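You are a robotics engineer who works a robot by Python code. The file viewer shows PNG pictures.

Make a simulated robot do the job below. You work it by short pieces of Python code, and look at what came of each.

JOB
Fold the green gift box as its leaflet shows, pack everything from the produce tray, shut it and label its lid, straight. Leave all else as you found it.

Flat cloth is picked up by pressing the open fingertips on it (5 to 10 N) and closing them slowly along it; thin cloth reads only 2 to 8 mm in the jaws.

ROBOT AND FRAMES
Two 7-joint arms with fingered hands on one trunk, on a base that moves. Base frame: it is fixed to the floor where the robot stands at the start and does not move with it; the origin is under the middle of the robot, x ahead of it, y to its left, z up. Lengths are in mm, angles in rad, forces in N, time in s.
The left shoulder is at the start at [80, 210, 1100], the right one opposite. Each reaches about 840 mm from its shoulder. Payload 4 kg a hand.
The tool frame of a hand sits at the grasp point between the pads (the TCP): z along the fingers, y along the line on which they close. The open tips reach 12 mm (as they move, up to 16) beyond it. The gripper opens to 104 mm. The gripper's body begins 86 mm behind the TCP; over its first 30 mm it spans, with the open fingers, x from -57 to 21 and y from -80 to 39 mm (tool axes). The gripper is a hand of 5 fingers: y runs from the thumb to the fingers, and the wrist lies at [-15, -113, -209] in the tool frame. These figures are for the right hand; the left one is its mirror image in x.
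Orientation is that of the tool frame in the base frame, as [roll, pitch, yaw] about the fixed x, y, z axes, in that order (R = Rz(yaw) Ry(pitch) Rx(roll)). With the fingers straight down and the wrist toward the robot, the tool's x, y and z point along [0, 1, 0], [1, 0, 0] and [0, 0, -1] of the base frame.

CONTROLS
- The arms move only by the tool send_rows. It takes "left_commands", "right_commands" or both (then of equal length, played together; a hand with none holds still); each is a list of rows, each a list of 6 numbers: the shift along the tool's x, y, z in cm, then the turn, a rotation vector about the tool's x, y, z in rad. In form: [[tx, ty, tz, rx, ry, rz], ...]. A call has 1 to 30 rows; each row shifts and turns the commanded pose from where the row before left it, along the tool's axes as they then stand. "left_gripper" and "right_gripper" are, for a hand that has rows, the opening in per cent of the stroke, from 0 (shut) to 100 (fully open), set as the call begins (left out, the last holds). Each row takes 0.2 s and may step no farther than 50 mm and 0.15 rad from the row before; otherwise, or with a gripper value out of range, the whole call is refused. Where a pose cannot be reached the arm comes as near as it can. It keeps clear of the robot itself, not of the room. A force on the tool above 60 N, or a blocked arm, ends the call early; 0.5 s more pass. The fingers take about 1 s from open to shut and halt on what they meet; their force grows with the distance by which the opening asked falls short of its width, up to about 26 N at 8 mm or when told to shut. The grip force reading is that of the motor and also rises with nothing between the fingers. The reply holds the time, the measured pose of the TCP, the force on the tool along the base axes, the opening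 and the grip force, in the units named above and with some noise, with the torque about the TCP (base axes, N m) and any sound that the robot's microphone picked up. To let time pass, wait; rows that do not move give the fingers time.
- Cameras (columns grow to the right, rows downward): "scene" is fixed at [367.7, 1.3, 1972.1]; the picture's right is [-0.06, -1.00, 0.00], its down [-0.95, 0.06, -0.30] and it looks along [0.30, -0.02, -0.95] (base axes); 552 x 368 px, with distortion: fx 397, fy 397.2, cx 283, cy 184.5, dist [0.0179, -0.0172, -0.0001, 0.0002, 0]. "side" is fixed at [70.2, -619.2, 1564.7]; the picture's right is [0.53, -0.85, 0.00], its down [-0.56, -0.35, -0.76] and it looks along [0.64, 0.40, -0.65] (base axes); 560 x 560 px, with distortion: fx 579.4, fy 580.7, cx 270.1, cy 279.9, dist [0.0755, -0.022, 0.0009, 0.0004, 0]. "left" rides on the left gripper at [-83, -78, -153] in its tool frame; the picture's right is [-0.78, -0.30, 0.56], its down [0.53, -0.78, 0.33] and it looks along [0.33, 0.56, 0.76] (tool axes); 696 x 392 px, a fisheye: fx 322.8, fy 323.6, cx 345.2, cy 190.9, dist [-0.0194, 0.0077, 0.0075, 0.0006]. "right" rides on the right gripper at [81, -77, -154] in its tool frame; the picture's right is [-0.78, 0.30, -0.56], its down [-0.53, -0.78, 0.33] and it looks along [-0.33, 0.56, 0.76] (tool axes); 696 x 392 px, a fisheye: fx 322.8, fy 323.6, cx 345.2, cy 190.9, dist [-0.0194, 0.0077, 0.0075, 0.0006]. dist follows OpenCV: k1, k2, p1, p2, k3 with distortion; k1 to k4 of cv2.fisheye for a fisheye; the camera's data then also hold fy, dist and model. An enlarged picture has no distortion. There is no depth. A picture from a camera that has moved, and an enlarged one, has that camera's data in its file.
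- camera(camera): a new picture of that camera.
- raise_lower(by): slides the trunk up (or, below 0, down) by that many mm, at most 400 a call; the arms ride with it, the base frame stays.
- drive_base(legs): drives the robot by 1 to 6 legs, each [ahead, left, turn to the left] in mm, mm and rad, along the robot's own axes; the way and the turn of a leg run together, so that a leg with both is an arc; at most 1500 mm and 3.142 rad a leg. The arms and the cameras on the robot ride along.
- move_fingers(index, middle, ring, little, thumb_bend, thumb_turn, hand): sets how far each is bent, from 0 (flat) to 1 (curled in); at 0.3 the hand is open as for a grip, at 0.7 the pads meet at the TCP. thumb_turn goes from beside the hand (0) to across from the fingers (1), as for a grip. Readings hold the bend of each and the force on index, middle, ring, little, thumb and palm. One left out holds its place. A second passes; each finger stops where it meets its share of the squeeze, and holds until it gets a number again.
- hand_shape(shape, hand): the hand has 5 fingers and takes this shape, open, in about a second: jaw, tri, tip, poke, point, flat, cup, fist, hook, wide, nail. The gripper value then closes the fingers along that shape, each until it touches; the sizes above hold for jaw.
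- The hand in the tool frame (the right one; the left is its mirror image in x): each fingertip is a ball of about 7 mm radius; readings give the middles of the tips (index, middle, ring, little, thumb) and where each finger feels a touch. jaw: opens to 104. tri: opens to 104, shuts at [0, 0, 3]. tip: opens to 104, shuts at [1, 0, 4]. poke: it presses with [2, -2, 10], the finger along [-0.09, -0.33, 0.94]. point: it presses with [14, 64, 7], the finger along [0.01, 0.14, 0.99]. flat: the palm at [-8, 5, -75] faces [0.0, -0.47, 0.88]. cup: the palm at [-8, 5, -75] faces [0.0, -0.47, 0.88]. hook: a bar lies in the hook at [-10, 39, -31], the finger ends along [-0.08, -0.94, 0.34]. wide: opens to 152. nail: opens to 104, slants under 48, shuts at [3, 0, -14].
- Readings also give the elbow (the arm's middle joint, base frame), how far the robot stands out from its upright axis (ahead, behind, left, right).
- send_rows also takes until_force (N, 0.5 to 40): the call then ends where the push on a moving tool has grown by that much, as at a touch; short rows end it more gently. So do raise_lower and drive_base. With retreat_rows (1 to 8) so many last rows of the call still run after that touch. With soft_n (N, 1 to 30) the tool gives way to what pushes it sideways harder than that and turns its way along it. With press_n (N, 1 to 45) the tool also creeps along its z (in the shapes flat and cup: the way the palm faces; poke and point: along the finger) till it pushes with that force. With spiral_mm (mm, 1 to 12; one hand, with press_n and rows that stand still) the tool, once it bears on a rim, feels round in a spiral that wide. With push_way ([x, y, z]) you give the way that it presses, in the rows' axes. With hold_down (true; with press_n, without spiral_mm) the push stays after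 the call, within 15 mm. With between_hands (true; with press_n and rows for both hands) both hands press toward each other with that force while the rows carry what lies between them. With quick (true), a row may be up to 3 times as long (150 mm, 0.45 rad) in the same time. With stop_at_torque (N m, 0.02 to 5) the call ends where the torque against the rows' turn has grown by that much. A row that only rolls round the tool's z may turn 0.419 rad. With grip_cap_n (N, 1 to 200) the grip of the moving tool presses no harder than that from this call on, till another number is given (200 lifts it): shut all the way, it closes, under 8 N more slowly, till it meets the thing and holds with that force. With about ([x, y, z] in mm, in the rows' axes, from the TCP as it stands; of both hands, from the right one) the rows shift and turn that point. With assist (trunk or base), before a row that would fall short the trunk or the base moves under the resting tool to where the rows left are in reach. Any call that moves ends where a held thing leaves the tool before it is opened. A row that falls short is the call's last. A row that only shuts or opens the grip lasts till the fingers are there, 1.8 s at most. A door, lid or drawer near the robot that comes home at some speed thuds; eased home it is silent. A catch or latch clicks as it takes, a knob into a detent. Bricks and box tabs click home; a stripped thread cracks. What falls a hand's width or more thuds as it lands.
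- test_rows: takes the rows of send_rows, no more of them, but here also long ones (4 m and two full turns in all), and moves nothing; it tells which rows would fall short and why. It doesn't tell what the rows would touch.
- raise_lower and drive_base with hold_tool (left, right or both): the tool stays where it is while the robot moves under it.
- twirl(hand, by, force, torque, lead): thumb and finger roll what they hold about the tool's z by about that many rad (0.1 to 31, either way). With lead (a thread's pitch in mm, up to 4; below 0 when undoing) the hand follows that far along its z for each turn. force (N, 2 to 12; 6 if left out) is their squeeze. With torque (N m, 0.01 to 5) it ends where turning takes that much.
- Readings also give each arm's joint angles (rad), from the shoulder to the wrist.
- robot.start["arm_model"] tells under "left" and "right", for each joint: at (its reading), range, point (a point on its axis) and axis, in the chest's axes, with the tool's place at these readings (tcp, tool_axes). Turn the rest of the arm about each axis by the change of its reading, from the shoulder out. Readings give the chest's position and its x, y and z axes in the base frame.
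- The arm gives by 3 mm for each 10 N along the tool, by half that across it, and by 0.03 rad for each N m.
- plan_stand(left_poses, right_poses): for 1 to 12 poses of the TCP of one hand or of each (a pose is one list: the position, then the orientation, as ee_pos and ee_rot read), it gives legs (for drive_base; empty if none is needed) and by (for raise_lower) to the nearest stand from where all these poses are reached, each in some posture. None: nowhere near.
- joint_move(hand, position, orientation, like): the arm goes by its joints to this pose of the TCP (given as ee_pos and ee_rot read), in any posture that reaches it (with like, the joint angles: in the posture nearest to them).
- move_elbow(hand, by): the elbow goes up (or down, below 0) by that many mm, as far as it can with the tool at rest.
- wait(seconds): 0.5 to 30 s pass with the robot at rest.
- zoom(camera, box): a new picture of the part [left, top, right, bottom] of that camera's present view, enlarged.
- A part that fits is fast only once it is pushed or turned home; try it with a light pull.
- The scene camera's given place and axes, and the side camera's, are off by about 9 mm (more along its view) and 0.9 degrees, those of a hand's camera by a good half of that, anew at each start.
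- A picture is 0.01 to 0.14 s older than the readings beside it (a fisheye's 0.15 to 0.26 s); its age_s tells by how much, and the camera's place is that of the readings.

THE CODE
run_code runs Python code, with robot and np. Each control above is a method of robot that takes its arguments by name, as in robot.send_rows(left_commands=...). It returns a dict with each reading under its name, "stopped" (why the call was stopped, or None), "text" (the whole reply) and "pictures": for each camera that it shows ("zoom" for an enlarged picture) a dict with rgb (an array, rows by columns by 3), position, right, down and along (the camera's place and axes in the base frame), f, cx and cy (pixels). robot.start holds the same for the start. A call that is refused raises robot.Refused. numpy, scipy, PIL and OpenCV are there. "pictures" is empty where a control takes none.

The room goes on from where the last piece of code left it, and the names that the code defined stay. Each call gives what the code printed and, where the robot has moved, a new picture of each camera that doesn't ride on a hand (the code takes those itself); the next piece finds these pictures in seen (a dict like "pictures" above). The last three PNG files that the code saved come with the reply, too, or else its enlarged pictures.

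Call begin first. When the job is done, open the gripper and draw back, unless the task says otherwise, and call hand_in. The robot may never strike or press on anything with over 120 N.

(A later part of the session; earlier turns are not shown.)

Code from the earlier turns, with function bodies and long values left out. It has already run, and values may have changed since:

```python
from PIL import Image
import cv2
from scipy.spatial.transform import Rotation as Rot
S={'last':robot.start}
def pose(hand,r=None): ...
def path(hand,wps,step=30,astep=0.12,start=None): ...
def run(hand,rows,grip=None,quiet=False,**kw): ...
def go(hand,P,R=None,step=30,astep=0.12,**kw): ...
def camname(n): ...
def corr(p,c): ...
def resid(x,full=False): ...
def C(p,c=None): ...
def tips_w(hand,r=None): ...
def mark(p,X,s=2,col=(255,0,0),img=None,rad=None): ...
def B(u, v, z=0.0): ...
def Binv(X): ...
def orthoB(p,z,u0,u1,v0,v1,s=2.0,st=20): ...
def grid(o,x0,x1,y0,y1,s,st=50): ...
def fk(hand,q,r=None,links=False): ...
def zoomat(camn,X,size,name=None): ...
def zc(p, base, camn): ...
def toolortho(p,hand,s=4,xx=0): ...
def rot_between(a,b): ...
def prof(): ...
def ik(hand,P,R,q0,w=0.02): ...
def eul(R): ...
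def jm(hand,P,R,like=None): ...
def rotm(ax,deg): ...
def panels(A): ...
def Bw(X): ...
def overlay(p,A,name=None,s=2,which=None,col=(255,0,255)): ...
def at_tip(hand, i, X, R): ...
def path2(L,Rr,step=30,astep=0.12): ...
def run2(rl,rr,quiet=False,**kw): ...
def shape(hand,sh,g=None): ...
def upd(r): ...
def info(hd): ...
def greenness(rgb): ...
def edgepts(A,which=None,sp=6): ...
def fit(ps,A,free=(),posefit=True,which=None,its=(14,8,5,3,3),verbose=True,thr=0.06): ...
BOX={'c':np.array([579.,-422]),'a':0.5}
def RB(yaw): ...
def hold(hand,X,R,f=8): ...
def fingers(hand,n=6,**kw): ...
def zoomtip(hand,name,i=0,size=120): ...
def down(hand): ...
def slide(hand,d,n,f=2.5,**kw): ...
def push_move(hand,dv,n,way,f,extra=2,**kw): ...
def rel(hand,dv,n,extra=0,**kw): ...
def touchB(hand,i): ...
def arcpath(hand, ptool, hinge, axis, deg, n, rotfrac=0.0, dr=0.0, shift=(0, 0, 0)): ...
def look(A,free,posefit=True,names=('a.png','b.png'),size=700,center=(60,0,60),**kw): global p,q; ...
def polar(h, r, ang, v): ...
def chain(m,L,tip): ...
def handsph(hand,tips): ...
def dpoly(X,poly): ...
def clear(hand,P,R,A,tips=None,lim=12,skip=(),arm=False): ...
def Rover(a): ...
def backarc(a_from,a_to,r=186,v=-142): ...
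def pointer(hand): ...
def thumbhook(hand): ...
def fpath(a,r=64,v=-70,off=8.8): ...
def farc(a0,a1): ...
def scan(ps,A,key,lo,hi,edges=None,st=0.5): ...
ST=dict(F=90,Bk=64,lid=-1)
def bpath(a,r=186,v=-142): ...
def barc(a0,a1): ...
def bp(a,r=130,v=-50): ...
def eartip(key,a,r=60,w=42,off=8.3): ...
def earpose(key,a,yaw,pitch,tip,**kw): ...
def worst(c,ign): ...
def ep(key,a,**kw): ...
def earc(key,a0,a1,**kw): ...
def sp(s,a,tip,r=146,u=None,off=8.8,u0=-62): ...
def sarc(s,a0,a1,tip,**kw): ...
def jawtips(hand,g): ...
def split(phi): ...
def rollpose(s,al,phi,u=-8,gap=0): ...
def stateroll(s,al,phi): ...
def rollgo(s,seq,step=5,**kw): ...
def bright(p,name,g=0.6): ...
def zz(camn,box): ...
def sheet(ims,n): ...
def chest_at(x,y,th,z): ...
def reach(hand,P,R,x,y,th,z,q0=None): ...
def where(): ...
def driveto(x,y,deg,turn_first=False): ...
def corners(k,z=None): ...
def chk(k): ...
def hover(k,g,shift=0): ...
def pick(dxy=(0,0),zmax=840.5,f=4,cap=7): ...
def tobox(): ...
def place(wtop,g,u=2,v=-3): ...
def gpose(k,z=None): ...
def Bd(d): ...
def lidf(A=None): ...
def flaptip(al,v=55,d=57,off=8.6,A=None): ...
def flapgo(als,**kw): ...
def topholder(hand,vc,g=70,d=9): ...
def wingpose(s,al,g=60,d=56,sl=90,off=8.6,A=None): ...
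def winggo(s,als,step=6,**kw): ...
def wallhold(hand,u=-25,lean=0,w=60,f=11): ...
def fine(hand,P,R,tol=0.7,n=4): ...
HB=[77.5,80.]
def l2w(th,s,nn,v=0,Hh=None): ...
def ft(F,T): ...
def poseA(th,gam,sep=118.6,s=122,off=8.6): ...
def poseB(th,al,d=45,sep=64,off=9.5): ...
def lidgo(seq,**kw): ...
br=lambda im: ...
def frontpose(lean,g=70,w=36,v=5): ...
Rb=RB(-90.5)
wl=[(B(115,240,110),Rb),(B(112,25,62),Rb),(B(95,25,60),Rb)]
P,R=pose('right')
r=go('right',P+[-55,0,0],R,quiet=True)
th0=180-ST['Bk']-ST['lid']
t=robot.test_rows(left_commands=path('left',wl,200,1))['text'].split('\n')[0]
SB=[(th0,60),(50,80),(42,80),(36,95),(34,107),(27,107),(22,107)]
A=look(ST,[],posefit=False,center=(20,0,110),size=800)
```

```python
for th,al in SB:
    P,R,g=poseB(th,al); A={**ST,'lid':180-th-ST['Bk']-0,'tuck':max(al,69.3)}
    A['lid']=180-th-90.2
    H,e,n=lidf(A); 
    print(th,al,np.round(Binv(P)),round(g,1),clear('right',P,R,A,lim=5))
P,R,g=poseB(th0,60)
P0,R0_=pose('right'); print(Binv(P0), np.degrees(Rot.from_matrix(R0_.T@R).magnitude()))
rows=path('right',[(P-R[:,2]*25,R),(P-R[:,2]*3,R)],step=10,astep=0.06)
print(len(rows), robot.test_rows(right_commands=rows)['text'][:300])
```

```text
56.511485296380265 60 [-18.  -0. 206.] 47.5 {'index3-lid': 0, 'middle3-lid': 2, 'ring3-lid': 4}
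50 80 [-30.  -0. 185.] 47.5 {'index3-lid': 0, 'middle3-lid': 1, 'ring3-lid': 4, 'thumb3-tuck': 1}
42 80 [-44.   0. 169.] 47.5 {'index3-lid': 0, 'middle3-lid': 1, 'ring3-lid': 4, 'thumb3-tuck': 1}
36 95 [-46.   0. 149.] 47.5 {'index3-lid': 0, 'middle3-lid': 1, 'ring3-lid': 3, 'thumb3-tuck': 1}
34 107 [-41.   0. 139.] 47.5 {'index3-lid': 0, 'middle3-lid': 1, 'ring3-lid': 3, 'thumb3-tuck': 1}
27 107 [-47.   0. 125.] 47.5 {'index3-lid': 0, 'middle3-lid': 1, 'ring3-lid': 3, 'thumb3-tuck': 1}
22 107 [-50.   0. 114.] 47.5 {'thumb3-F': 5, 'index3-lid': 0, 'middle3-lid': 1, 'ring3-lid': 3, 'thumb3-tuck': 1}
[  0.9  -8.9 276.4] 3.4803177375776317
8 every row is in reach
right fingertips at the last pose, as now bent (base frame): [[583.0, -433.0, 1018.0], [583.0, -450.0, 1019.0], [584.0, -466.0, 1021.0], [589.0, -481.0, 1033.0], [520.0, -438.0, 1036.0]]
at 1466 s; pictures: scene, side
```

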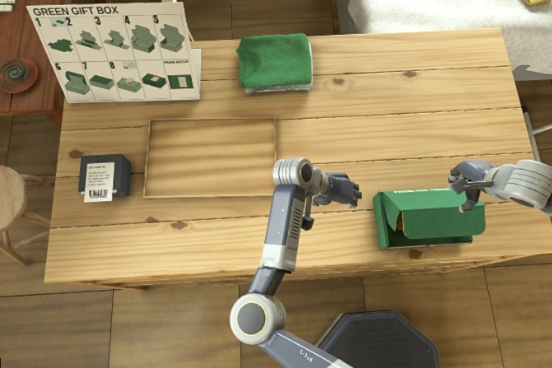

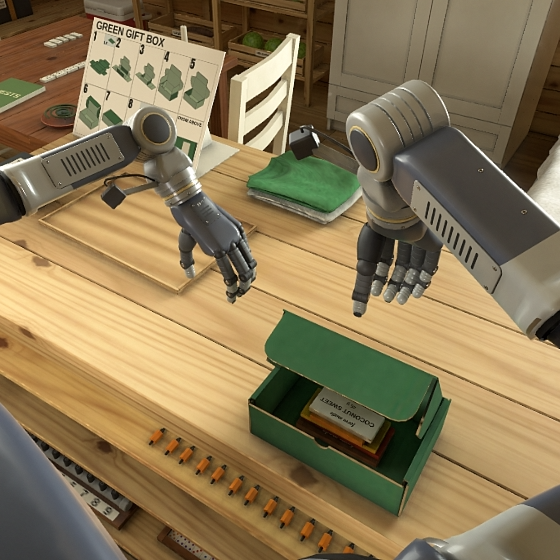

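```python
r=run('right',rows,quiet=True); print(r['stopped']); print(fine('right',P-R[:,2]*3,R)); info('right')
def lidB(seq,**kw):
    for th,al in seq:
        P,R,g=poseB(th,al,**kw); r=go('right',P,R,step=5,astep=0.04,quiet=True); print(th,al,end=' '); info('right')
        if r['stopped'] or np.linalg.norm(r['right_wrist_force'])>6: print('stop',r['stopped']); break
lidB([(th0,60),(53,70),(50,80),(46,80),(42,80)])
A={**ST,'lid':180-42-90.2,'tuck':80}
A=look(A,['lid','tuck'],posefit=True,center=(0,0,90),size=600); print(A,BOX)
```

```text
None
[ 1.4 -0.1  0.8]
r touch None ff [0.1, 0.1, 0.1, 0.0, 0.0, 0.0] F [0.3, -0.6, 0.4] idx [ 10.4   6.7 195.2] thumb [-52.   -0.2 213.8]
56.511485296380265 60 r touch None ff [0.0, 0.0, 0.0, 0.0, 0.0, 0.0] F [-0.4, 0.3, -0.1] idx [ 10.3   7.3 193.1] thumb [-52.1   0.4 211.7]
53 70 r touch None ff [0.1, 0.1, 0.0, 0.0, 0.2, 0.0] F [-0.2, -1.0, 0.8] idx [  7.1   5.  185.4] thumb [-57.6  -1.6 193. ]
50 80 r touch [None, None, None, None, [0.0, -31.2, 9.5]] ff [0.0, 0.0, 0.0, 0.1, 1.3, 0.0] F [-1.4, -0.7, 1.2] idx [  3.1   7.3 184. ] thumb [-62.1   0.7 182.4]
46 80 r touch [None, None, None, None, [0.0, -29.8, 10.5]] ff [0.0, 0.1, 0.0, 0.1, 1.4, 0.0] F [-0.9, -0.1, 0.7] idx [ -5.5   4.9 175.2] thumb [-69.9  -1.9 168.4]
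42 80 r touch [None, None, None, None, [-1.2, -29.9, 8.8]] ff [0.1, 0.0, 0.1, 0.0, 1.5, 0.1] F [-0.9, 0.1, 1.3] idx [ -9.9   6.6 169.4] thumb [-74.1  -1.5 158.6]
box [ 569.3 -437.6] -0.83 {'lid': 45.9, 'tuck': 73.7} n [340, 146] med 0.33
{'F': 86, 'Bk': 90.2, 'eFL': 87, 'eFR': 90.75, 'eBL': 87, 'eBR': 89.25, 'sL': 90, 'sR': 90, 'rL': 90, 'rR': 90, 'iL': 90, 'iR': 90, 'lid': np.float64(45.905320570095), 'wL': 90, 'wR': 90, 'tuck': np.float64(73.69644753245582)} {'c': array([ 569.3, -437.6]), 'a': np.float64(-0.8330883605980046)}
at 1479 s; pictures: scene, side, a.png, b.png
```

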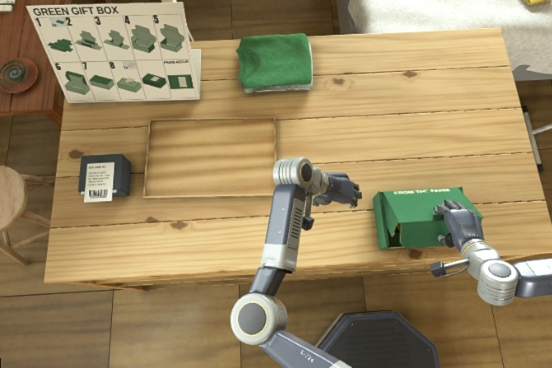

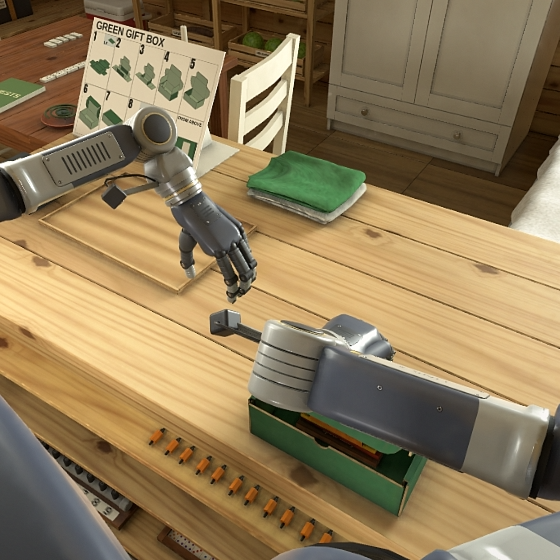

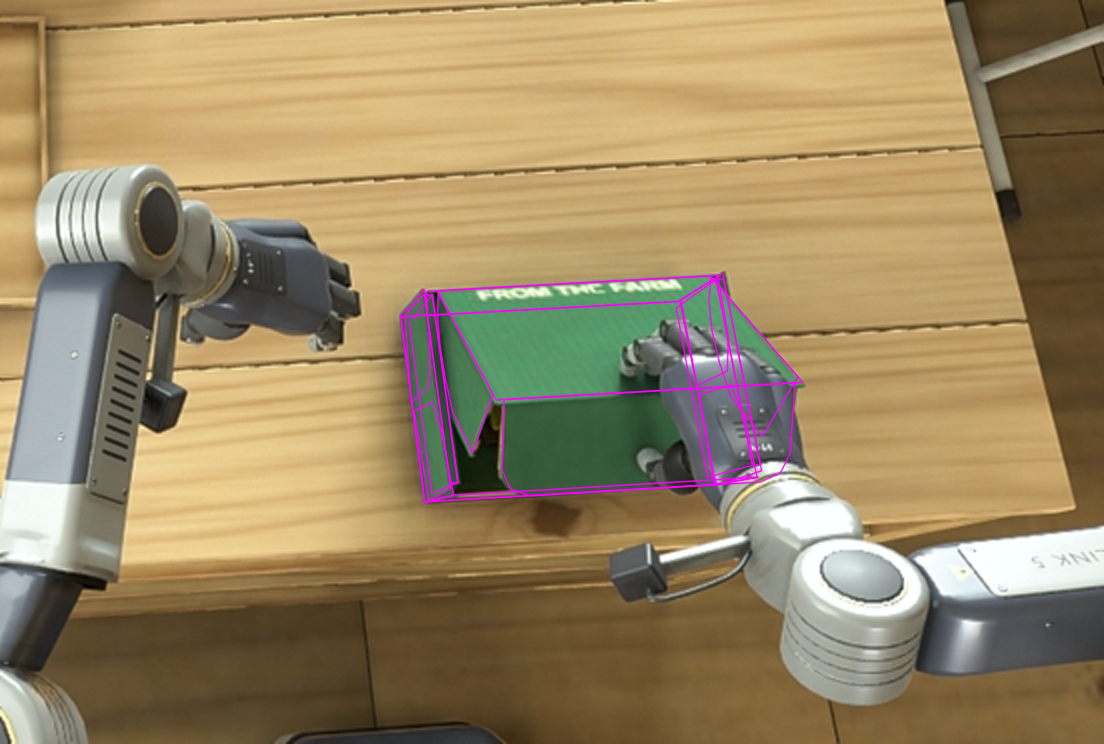

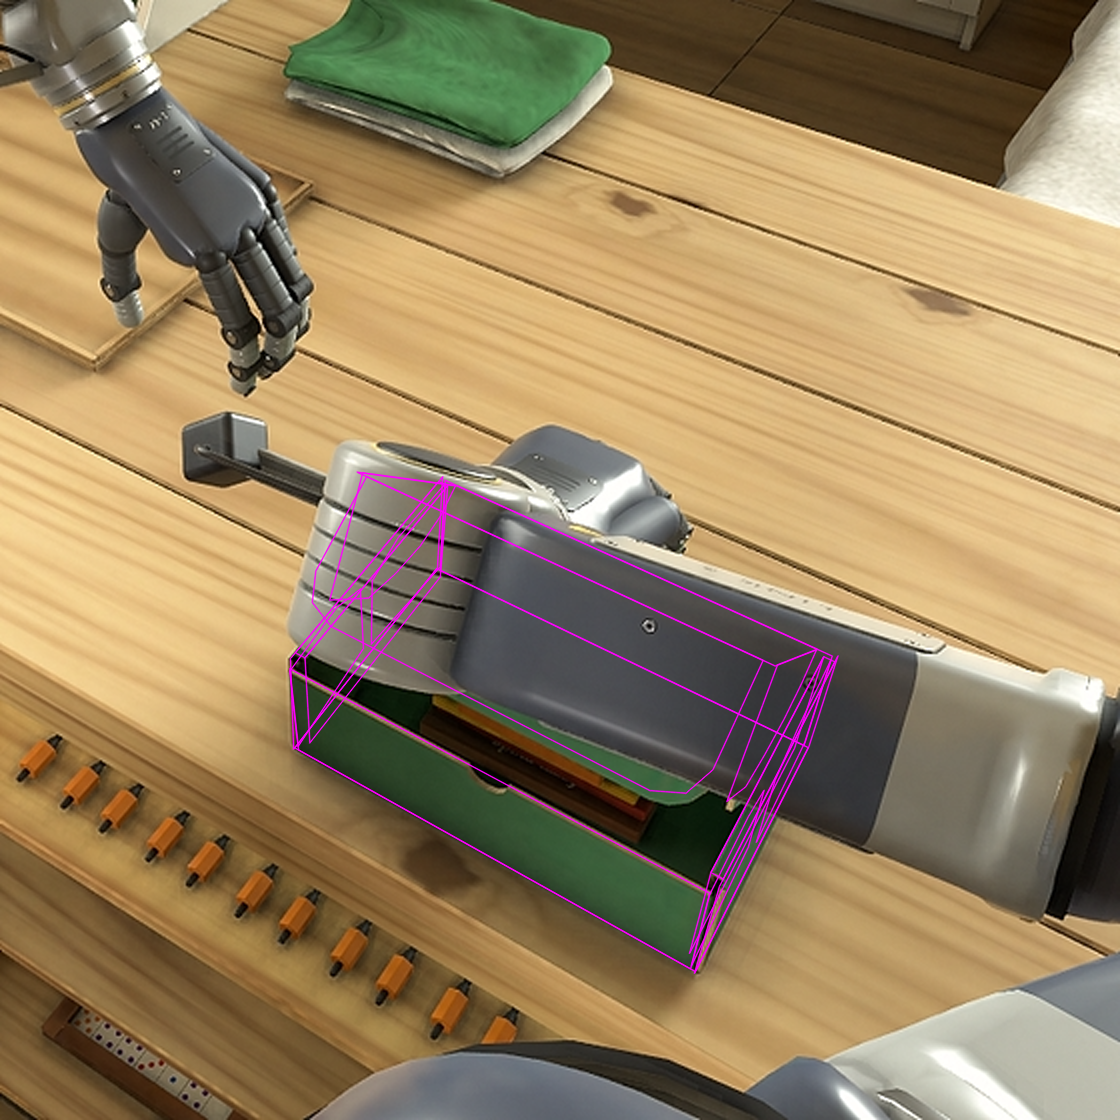

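```python
ST.update(lid=46.5,tuck=77)
print([np.round(Binv(w[0])) for w in wl])
Pl,Rl=pose('left'); Rb=RB(-90.5)
wl=[(B(115,240,110),Rb),(B(112,25,62),Rb),(B(97,25,60),Rb)]
seq=[(Pl,Rl)]+wl
for (a,Ra),(b,Rb_) in zip(seq[:-1],seq[1:]):
    for t in (0.33,0.66,1):
        Pp=a*(1-t)+b*t; print(np.round(Binv(Pp)),clear('left',Pp,Rb,ST,lim=12))
rows=path('left',wl,step=20,astep=0.08); print(robot.test_rows(left_commands=rows)['text'][:300])
# hand-hand distance
def sph(hand,P=None,R=None):
    if P is None: P,R=pose(hand)
    N,X,r=handsph(hand,S['last'][hand+'_fingertips']); return N,P+X@R.T,r
Nr,Xr,rr=sph('right'); Nl,Xl,rl=sph('left',*wl[-1])
D=np.linalg.norm(Xr[:,None]-Xl[None],axis=2)-rr[:,None]-rl[None]; i,j=np.unravel_index(D.argmin(),D.shape); print(D.min(),Nr[i],Nl[j])
```

```text
[array([115., 240., 110.]), array([112.,  25.,  62.]), array([95., 25., 60.])]
[ 60. 254. 137.] {}
[ 87. 247. 123.] {}
[115. 240. 110.] {}
[114. 169.  94.] {}
[113.  98.  78.] {}
[112.  25.  62.] {}
[107.  25.  61.] {}
[102.  25.  61.] {'index2-Bk': 9, 'index3-Bk': 10, 'thumb2-Bk': 9, 'thumb3-Bk': 10, 'index2-lid': 9, 'index3-lid': 11, 'thumb2-lid': 9, 'thumb3-lid': 11}
[97. 25. 60.] {'index1-Bk': 11, 'index2-Bk': 3, 'index3-Bk': 4, 'thumb2-Bk': 4, 'thumb3-Bk': 5, 'index1-lid': 11, 'index2-lid': 3, 'index3-lid': 6, 'thumb2-lid': 4, 'thumb3-lid': 6}
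every row is in reach
left fingertips at the last pose, as now bent (base frame): [[660.0, -456.0, 876.0], [677.0, -457.0, 876.0], [694.0, -458.0, 880.0], [709.0, -460.0, 893.0], [668.0, -370.0, 877.0]]
66.92320012326287 index1 cam
at 1479 s; pictures: scene, side
```

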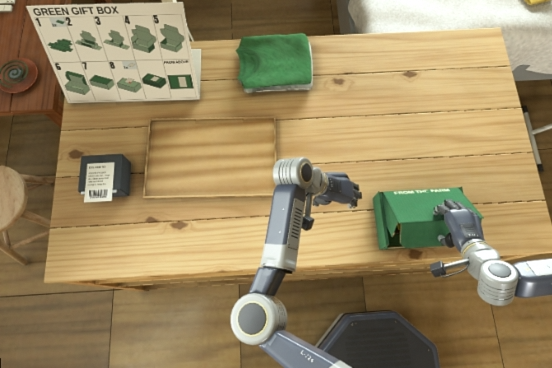

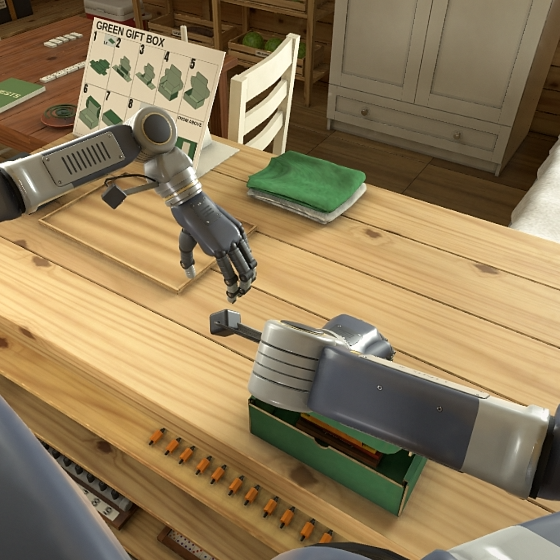

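```python
r=run('left',rows,quiet=True); print(r['stopped']); print(fine('left',B(95,25,60),Rb)); info('left'); info('right'); print(S['last'].get('chest'), [k for k in S['last'].keys() if 'chest' in k])
lidB([(39,88),(36,95)]); info('left')
A={**ST,'lid':180-37-90.2,'tuck':92}
A=look(A,['lid','tuck'],posefit=True,center=(0,0,90),size=500); print(BOX)
pl=C(robot.camera(camera='right')['pictures']['right'],'right'); overlay(pl,A,'c.png')
```

```text
None
[ 0.2 -0.1 -1.2]
l touch None ff [0.0, 0.0, 0.1, 0.0, 0.1, 0.0] F [-0.2, -0.5, -0.4] idx [ 88.7 -19.4  54.6] thumb [96.2 67.4 55.1]
r touch [None, None, None, None, [0.7, -29.1, 9.2]] ff [0.0, 0.2, 0.0, 0.1, 0.9, 0.0] F [-0.2, 0.6, 1.4] idx [-10.    5.2 169.6] thumb [-74.2  -2.1 158.7]
None ['chest position', 'chest axes']
39 88 r touch [None, None, None, None, [0.1, -30.1, 7.1]] ff [0.0, 0.1, 0.1, 0.0, 1.6, 0.0] F [-0.9, -1.1, 0.9] idx [-15.2   5.7 163.2] thumb [-77.9  -1.2 145.8]
36 95 r touch [None, None, None, None, [0.3, -29.8, 9.0]] ff [0.0, 0.0, 0.0, 0.1, 2.5, 0.1] F [-1.5, -0.5, 2.4] idx [-15.5   8.7 157.8] thumb [-76.2   1.1 134.1]
l touch None ff [0.1, 0.0, 0.1, 0.1, 0.1, 0.1] F [0.9, 0.7, 0.4] idx [ 88.7 -19.6  54.8] thumb [96.2 67.1 55.5]
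box [ 569.4 -439. ] -0.84 {'lid': 53.5, 'tuck': 87.1} n [199, 117] med 0.29
{'c': array([ 569.4, -439. ]), 'a': np.float64(-0.8390670290569616)}
at 1492 s; pictures: scene, side, a.png, b.png, c.png
```

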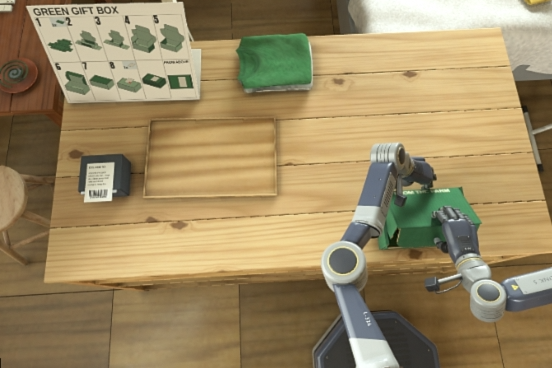

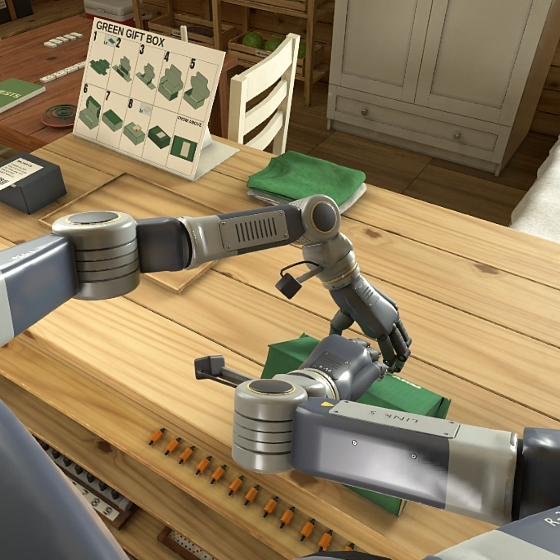

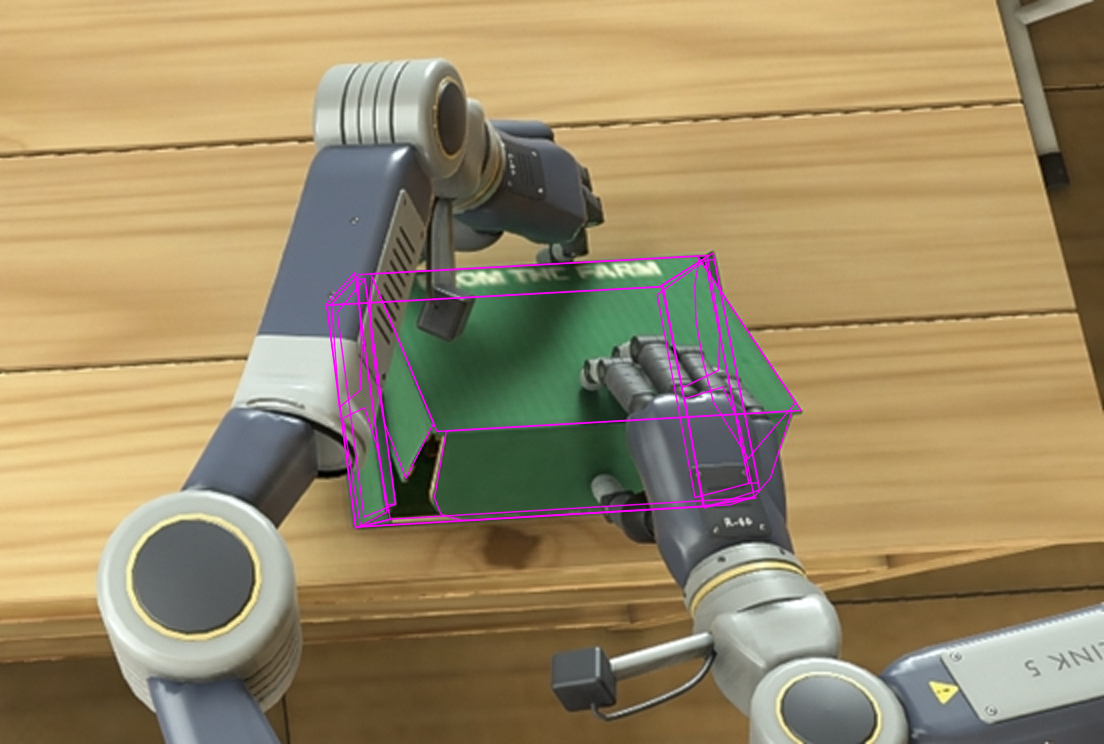

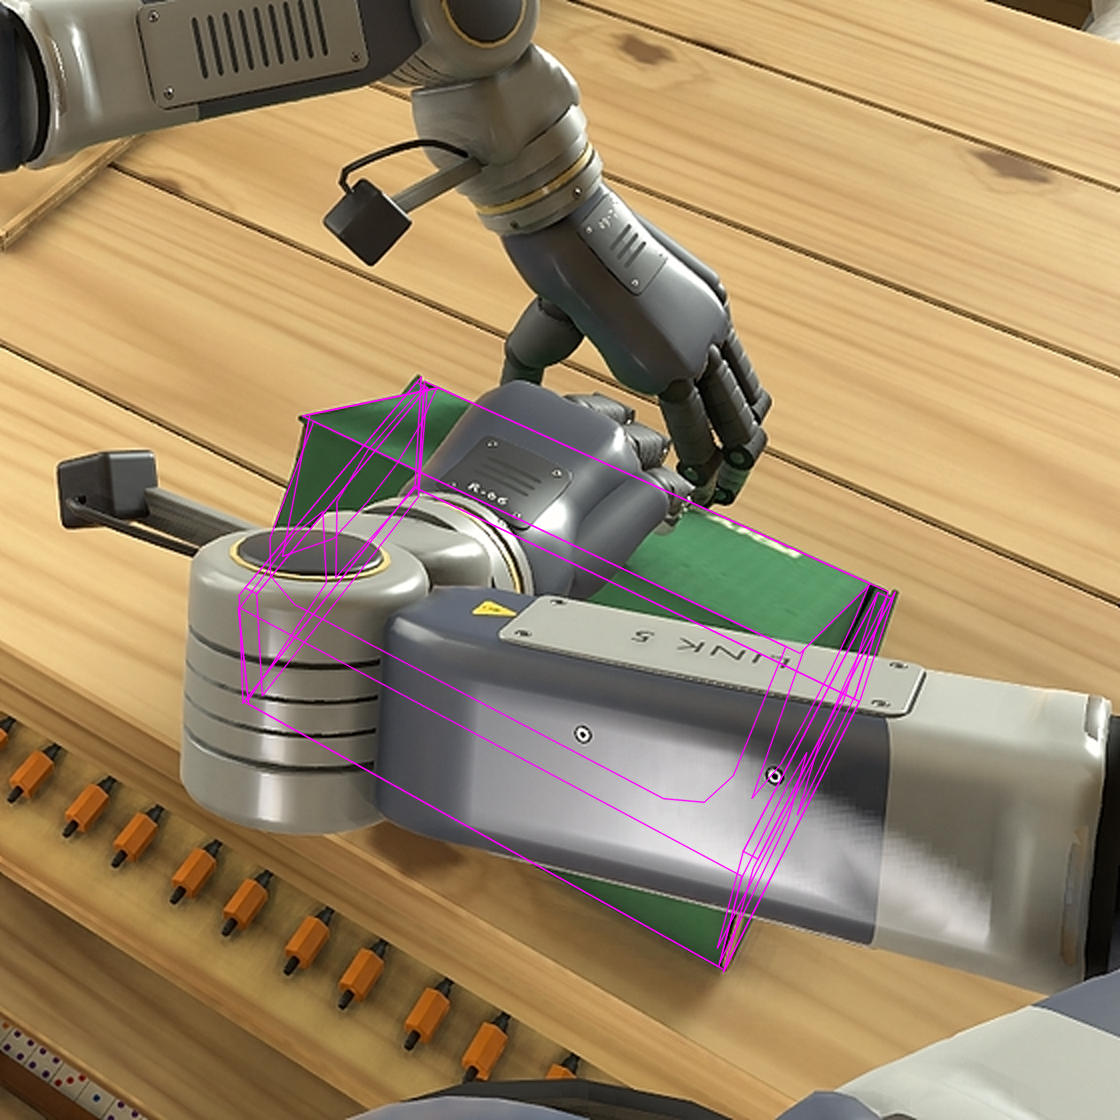

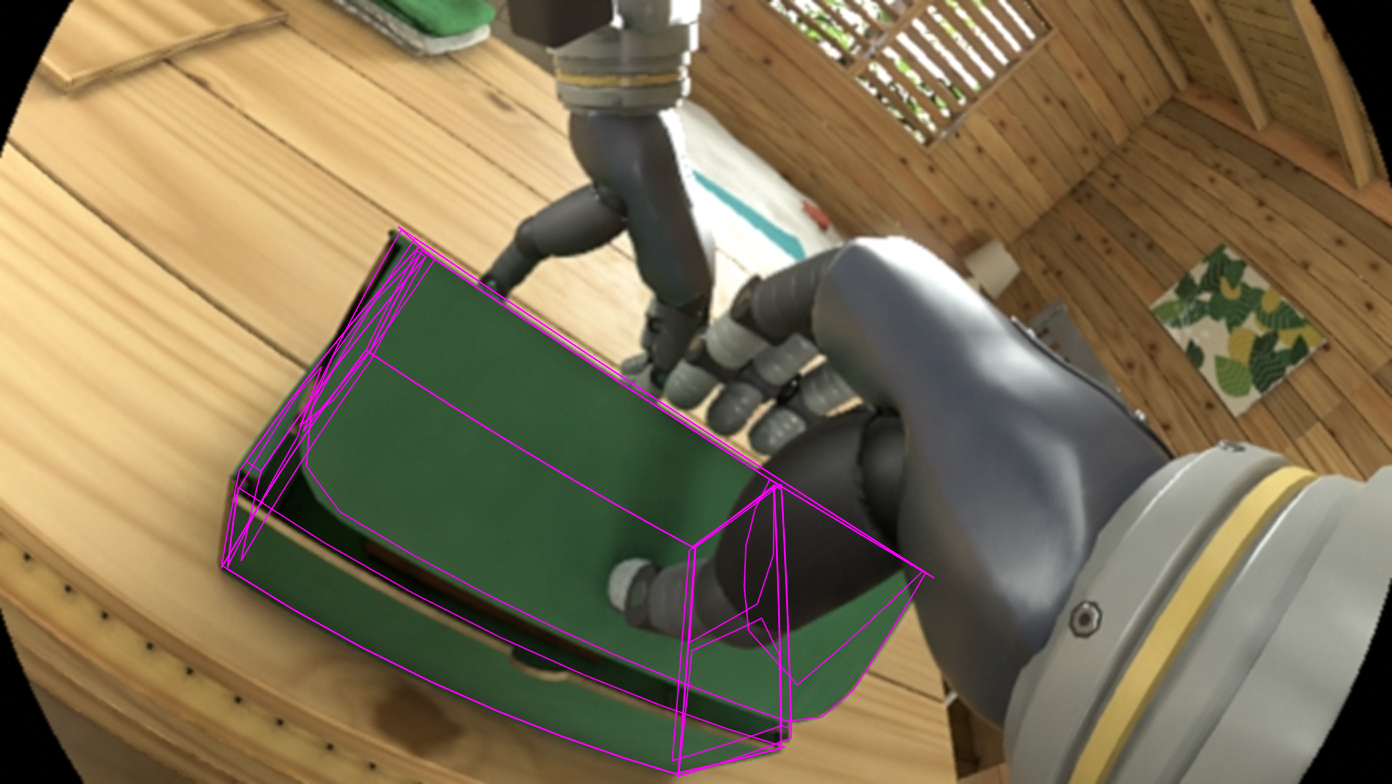

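```python
lidB([(36,101),(35,107)]); info('left')
A={**ST,'lid':180-35-90.2,'tuck':98}
A=look(A,['lid','tuck'],posefit=True,center=(0,0,90),size=450); print(BOX)
pl=C(robot.camera(camera='right')['pictures']['right'],'right'); overlay(pl,A,'c.png')
pn=panels(A); print(np.round(pn['tuck']))
pl2=C(robot.camera(camera='left')['pictures']['left'],'left'); overlay(pl2,A,'b.png')
```

```text
36 101 r touch [None, None, None, None, [0.9, -29.0, 6.5]] ff [0.1, 0.0, 0.0, 0.1, 2.8, 0.0] F [-2.2, -0.3, 1.8] idx [-10.6   6.7 153. ] thumb [-72.    1.  130.3]
35 107 r touch [None, None, None, None, [0.5, -29.2, 7.5]] ff [0.0, 0.1, 0.0, 0.0, 3.0, 0.0] F [-3.0, 1.0, 1.9] idx [ -8.5   6.2 149.8] thumb [-69.6   0.5 126.4]
l touch [[-15.2, 47.0, -17.3], None, None, None, None] ff [0.9, 0.0, 0.0, 0.0, 0.0, 0.0] F [1.6, 0.8, 1.4] idx [ 89.1 -17.8  54.9] thumb [96.4 68.9 55.6]
box [ 571.2 -439. ] -0.67 {'lid': 54.5, 'tuck': 96.0} n [148, 111] med 0.34
{'c': array([ 571.2, -439. ]), 'a': np.float64(-0.6710895912445607)}
[[ -45. -102.  166.]
 [ -45.  102.  166.]
 [ -71.  102.  121.]
 [ -78.   96.  109.]
 [ -81.   82.  103.]
 [ -81.  -82.  103.]
 [ -78.  -96.  109.]
 [ -71. -102.  121.]]
at 1493 s; pictures: scene, side, a.png, c.png, b.png
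```

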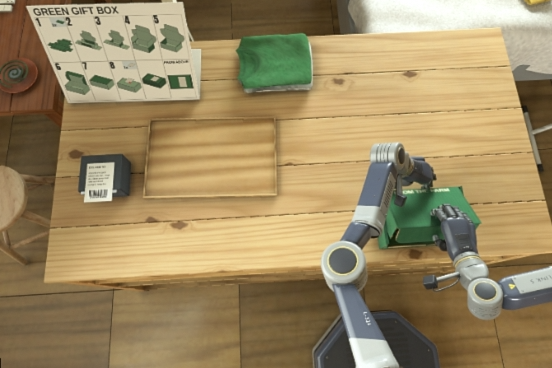

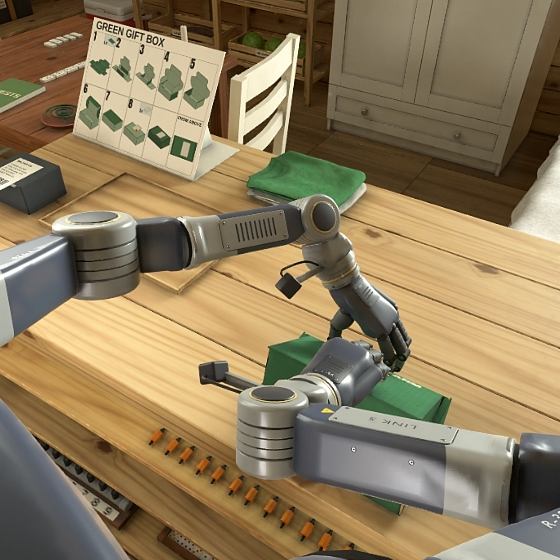

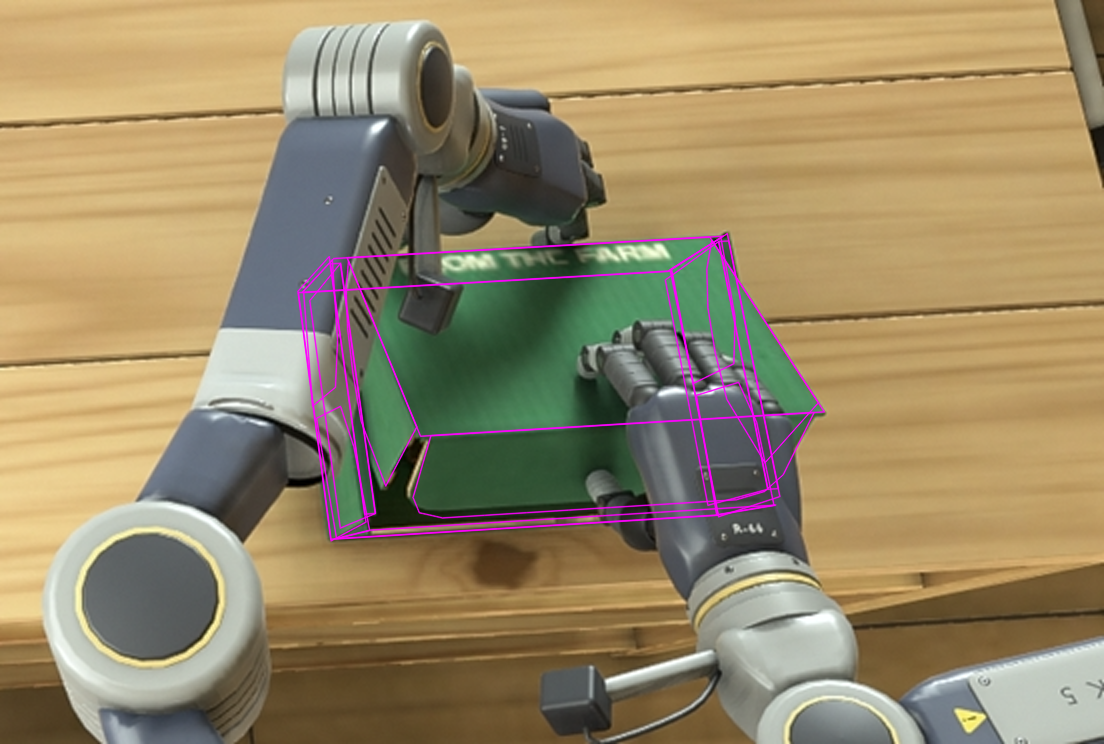

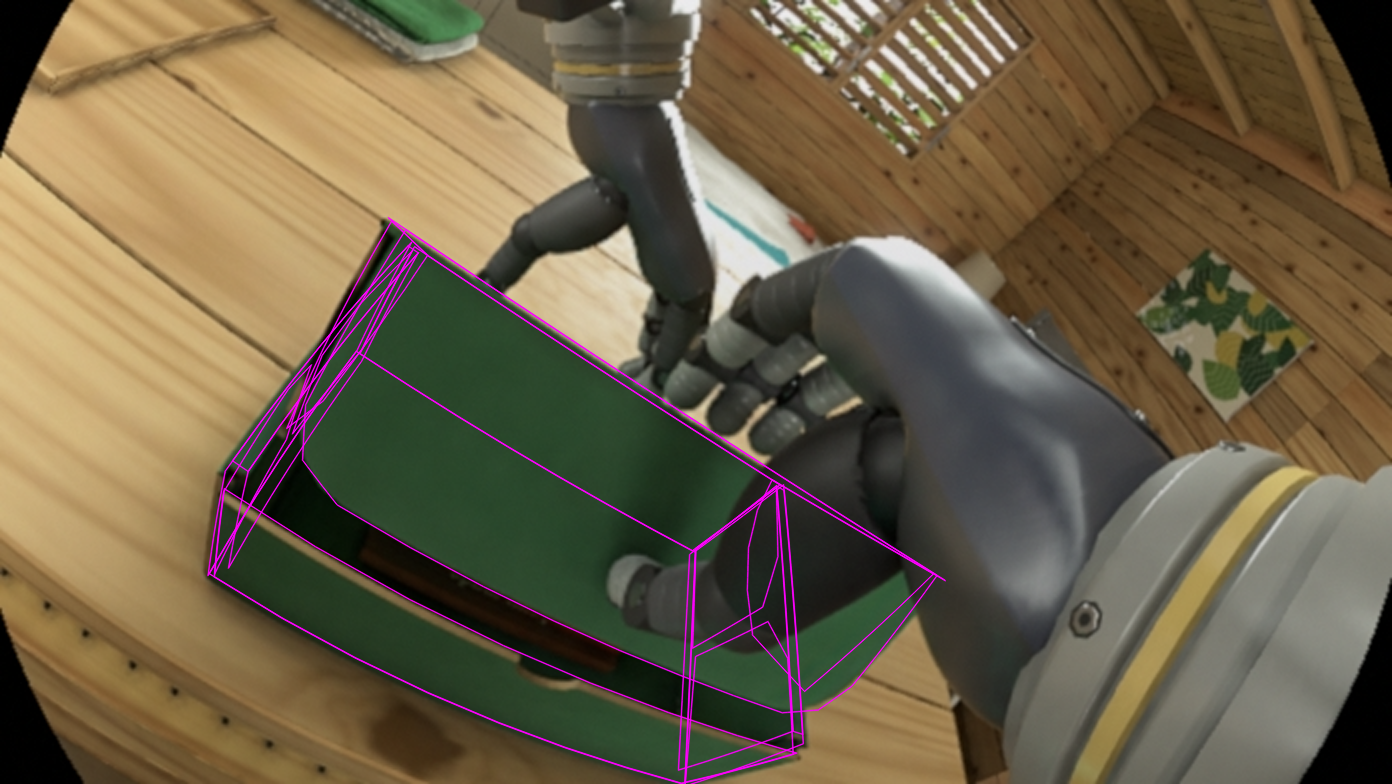

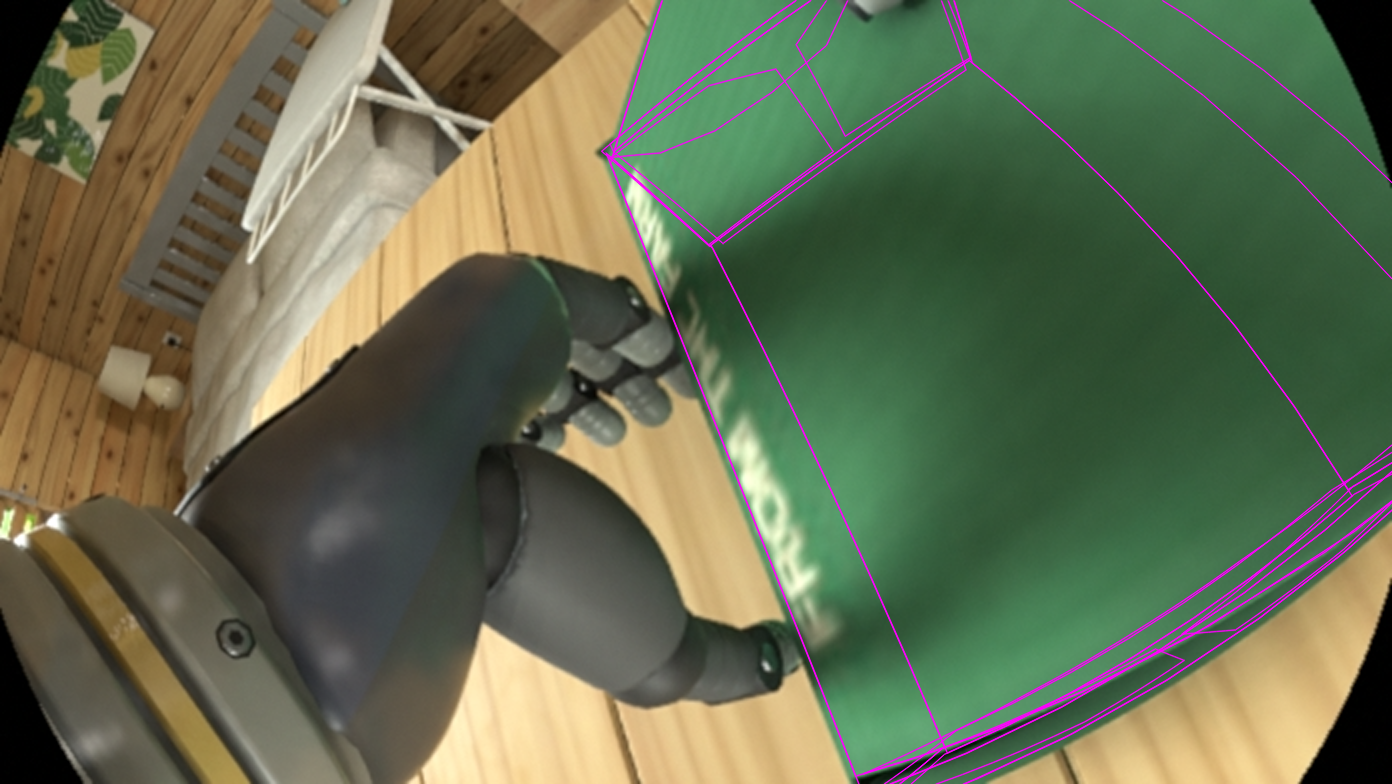

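```python
lidB([(34,112),(31,112)]); info('left')
A={**ST,'lid':180-31-90.2,'tuck':102}
A=look(A,['lid','tuck'],posefit=True,center=(0,0,90),size=450); print(BOX)
pl=C(robot.camera(camera='right')['pictures']['right'],'right'); overlay(pl,A,'c.png'); Image.fromarray(cv2.resize(pl['rgb'],None,fx=2,fy=2,interpolation=cv2.INTER_CUBIC)).save('b.png')
pn=panels(A); print(np.round(pn['tuck']))
```

```text
34 112 r touch [None, None, None, None, [0.2, -29.9, 6.2]] ff [0.0, 0.0, 0.0, 0.0, 3.7, 0.0] F [-2.2, 1.5, 2.1] idx [ -5.   8. 144.] thumb [-66.    1.1 120.2]
31 112 r touch [None, None, None, None, [0.2, -27.5, 6.6]] ff [0.2, 0.0, 0.0, 0.0, 3.1, 0.0] F [-2.6, 1.3, 2.0] idx [-10.6   5.6 142.9] thumb [-68.4  -1.5 116.8]
l touch [[-13.8, 47.6, -17.8], None, None, None, None] ff [0.6, 0.0, 0.0, 0.1, 0.0, 0.0] F [0.8, -0.1, 0.2] idx [ 85.9 -16.4  56.5] thumb [93.8 69.3 56.6]
box [ 571.5 -439. ] -0.71 {'lid': 56.8, 'tuck': 101.9} n [146, 117] med 0.3
{'c': array([ 571.5, -439. ]), 'a': np.float64(-0.7096075574832506)}
[[ -49. -102.  161.]
 [ -49.  102.  161.]
 [ -67.  102.  113.]
 [ -72.   96.  100.]
 [ -75.   82.   94.]
 [ -75.  -82.   94.]
 [ -72.  -96.  100.]
 [ -67. -102.  113.]]
at 1495 s; pictures: scene, side, a.png, c.png, b.png
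```

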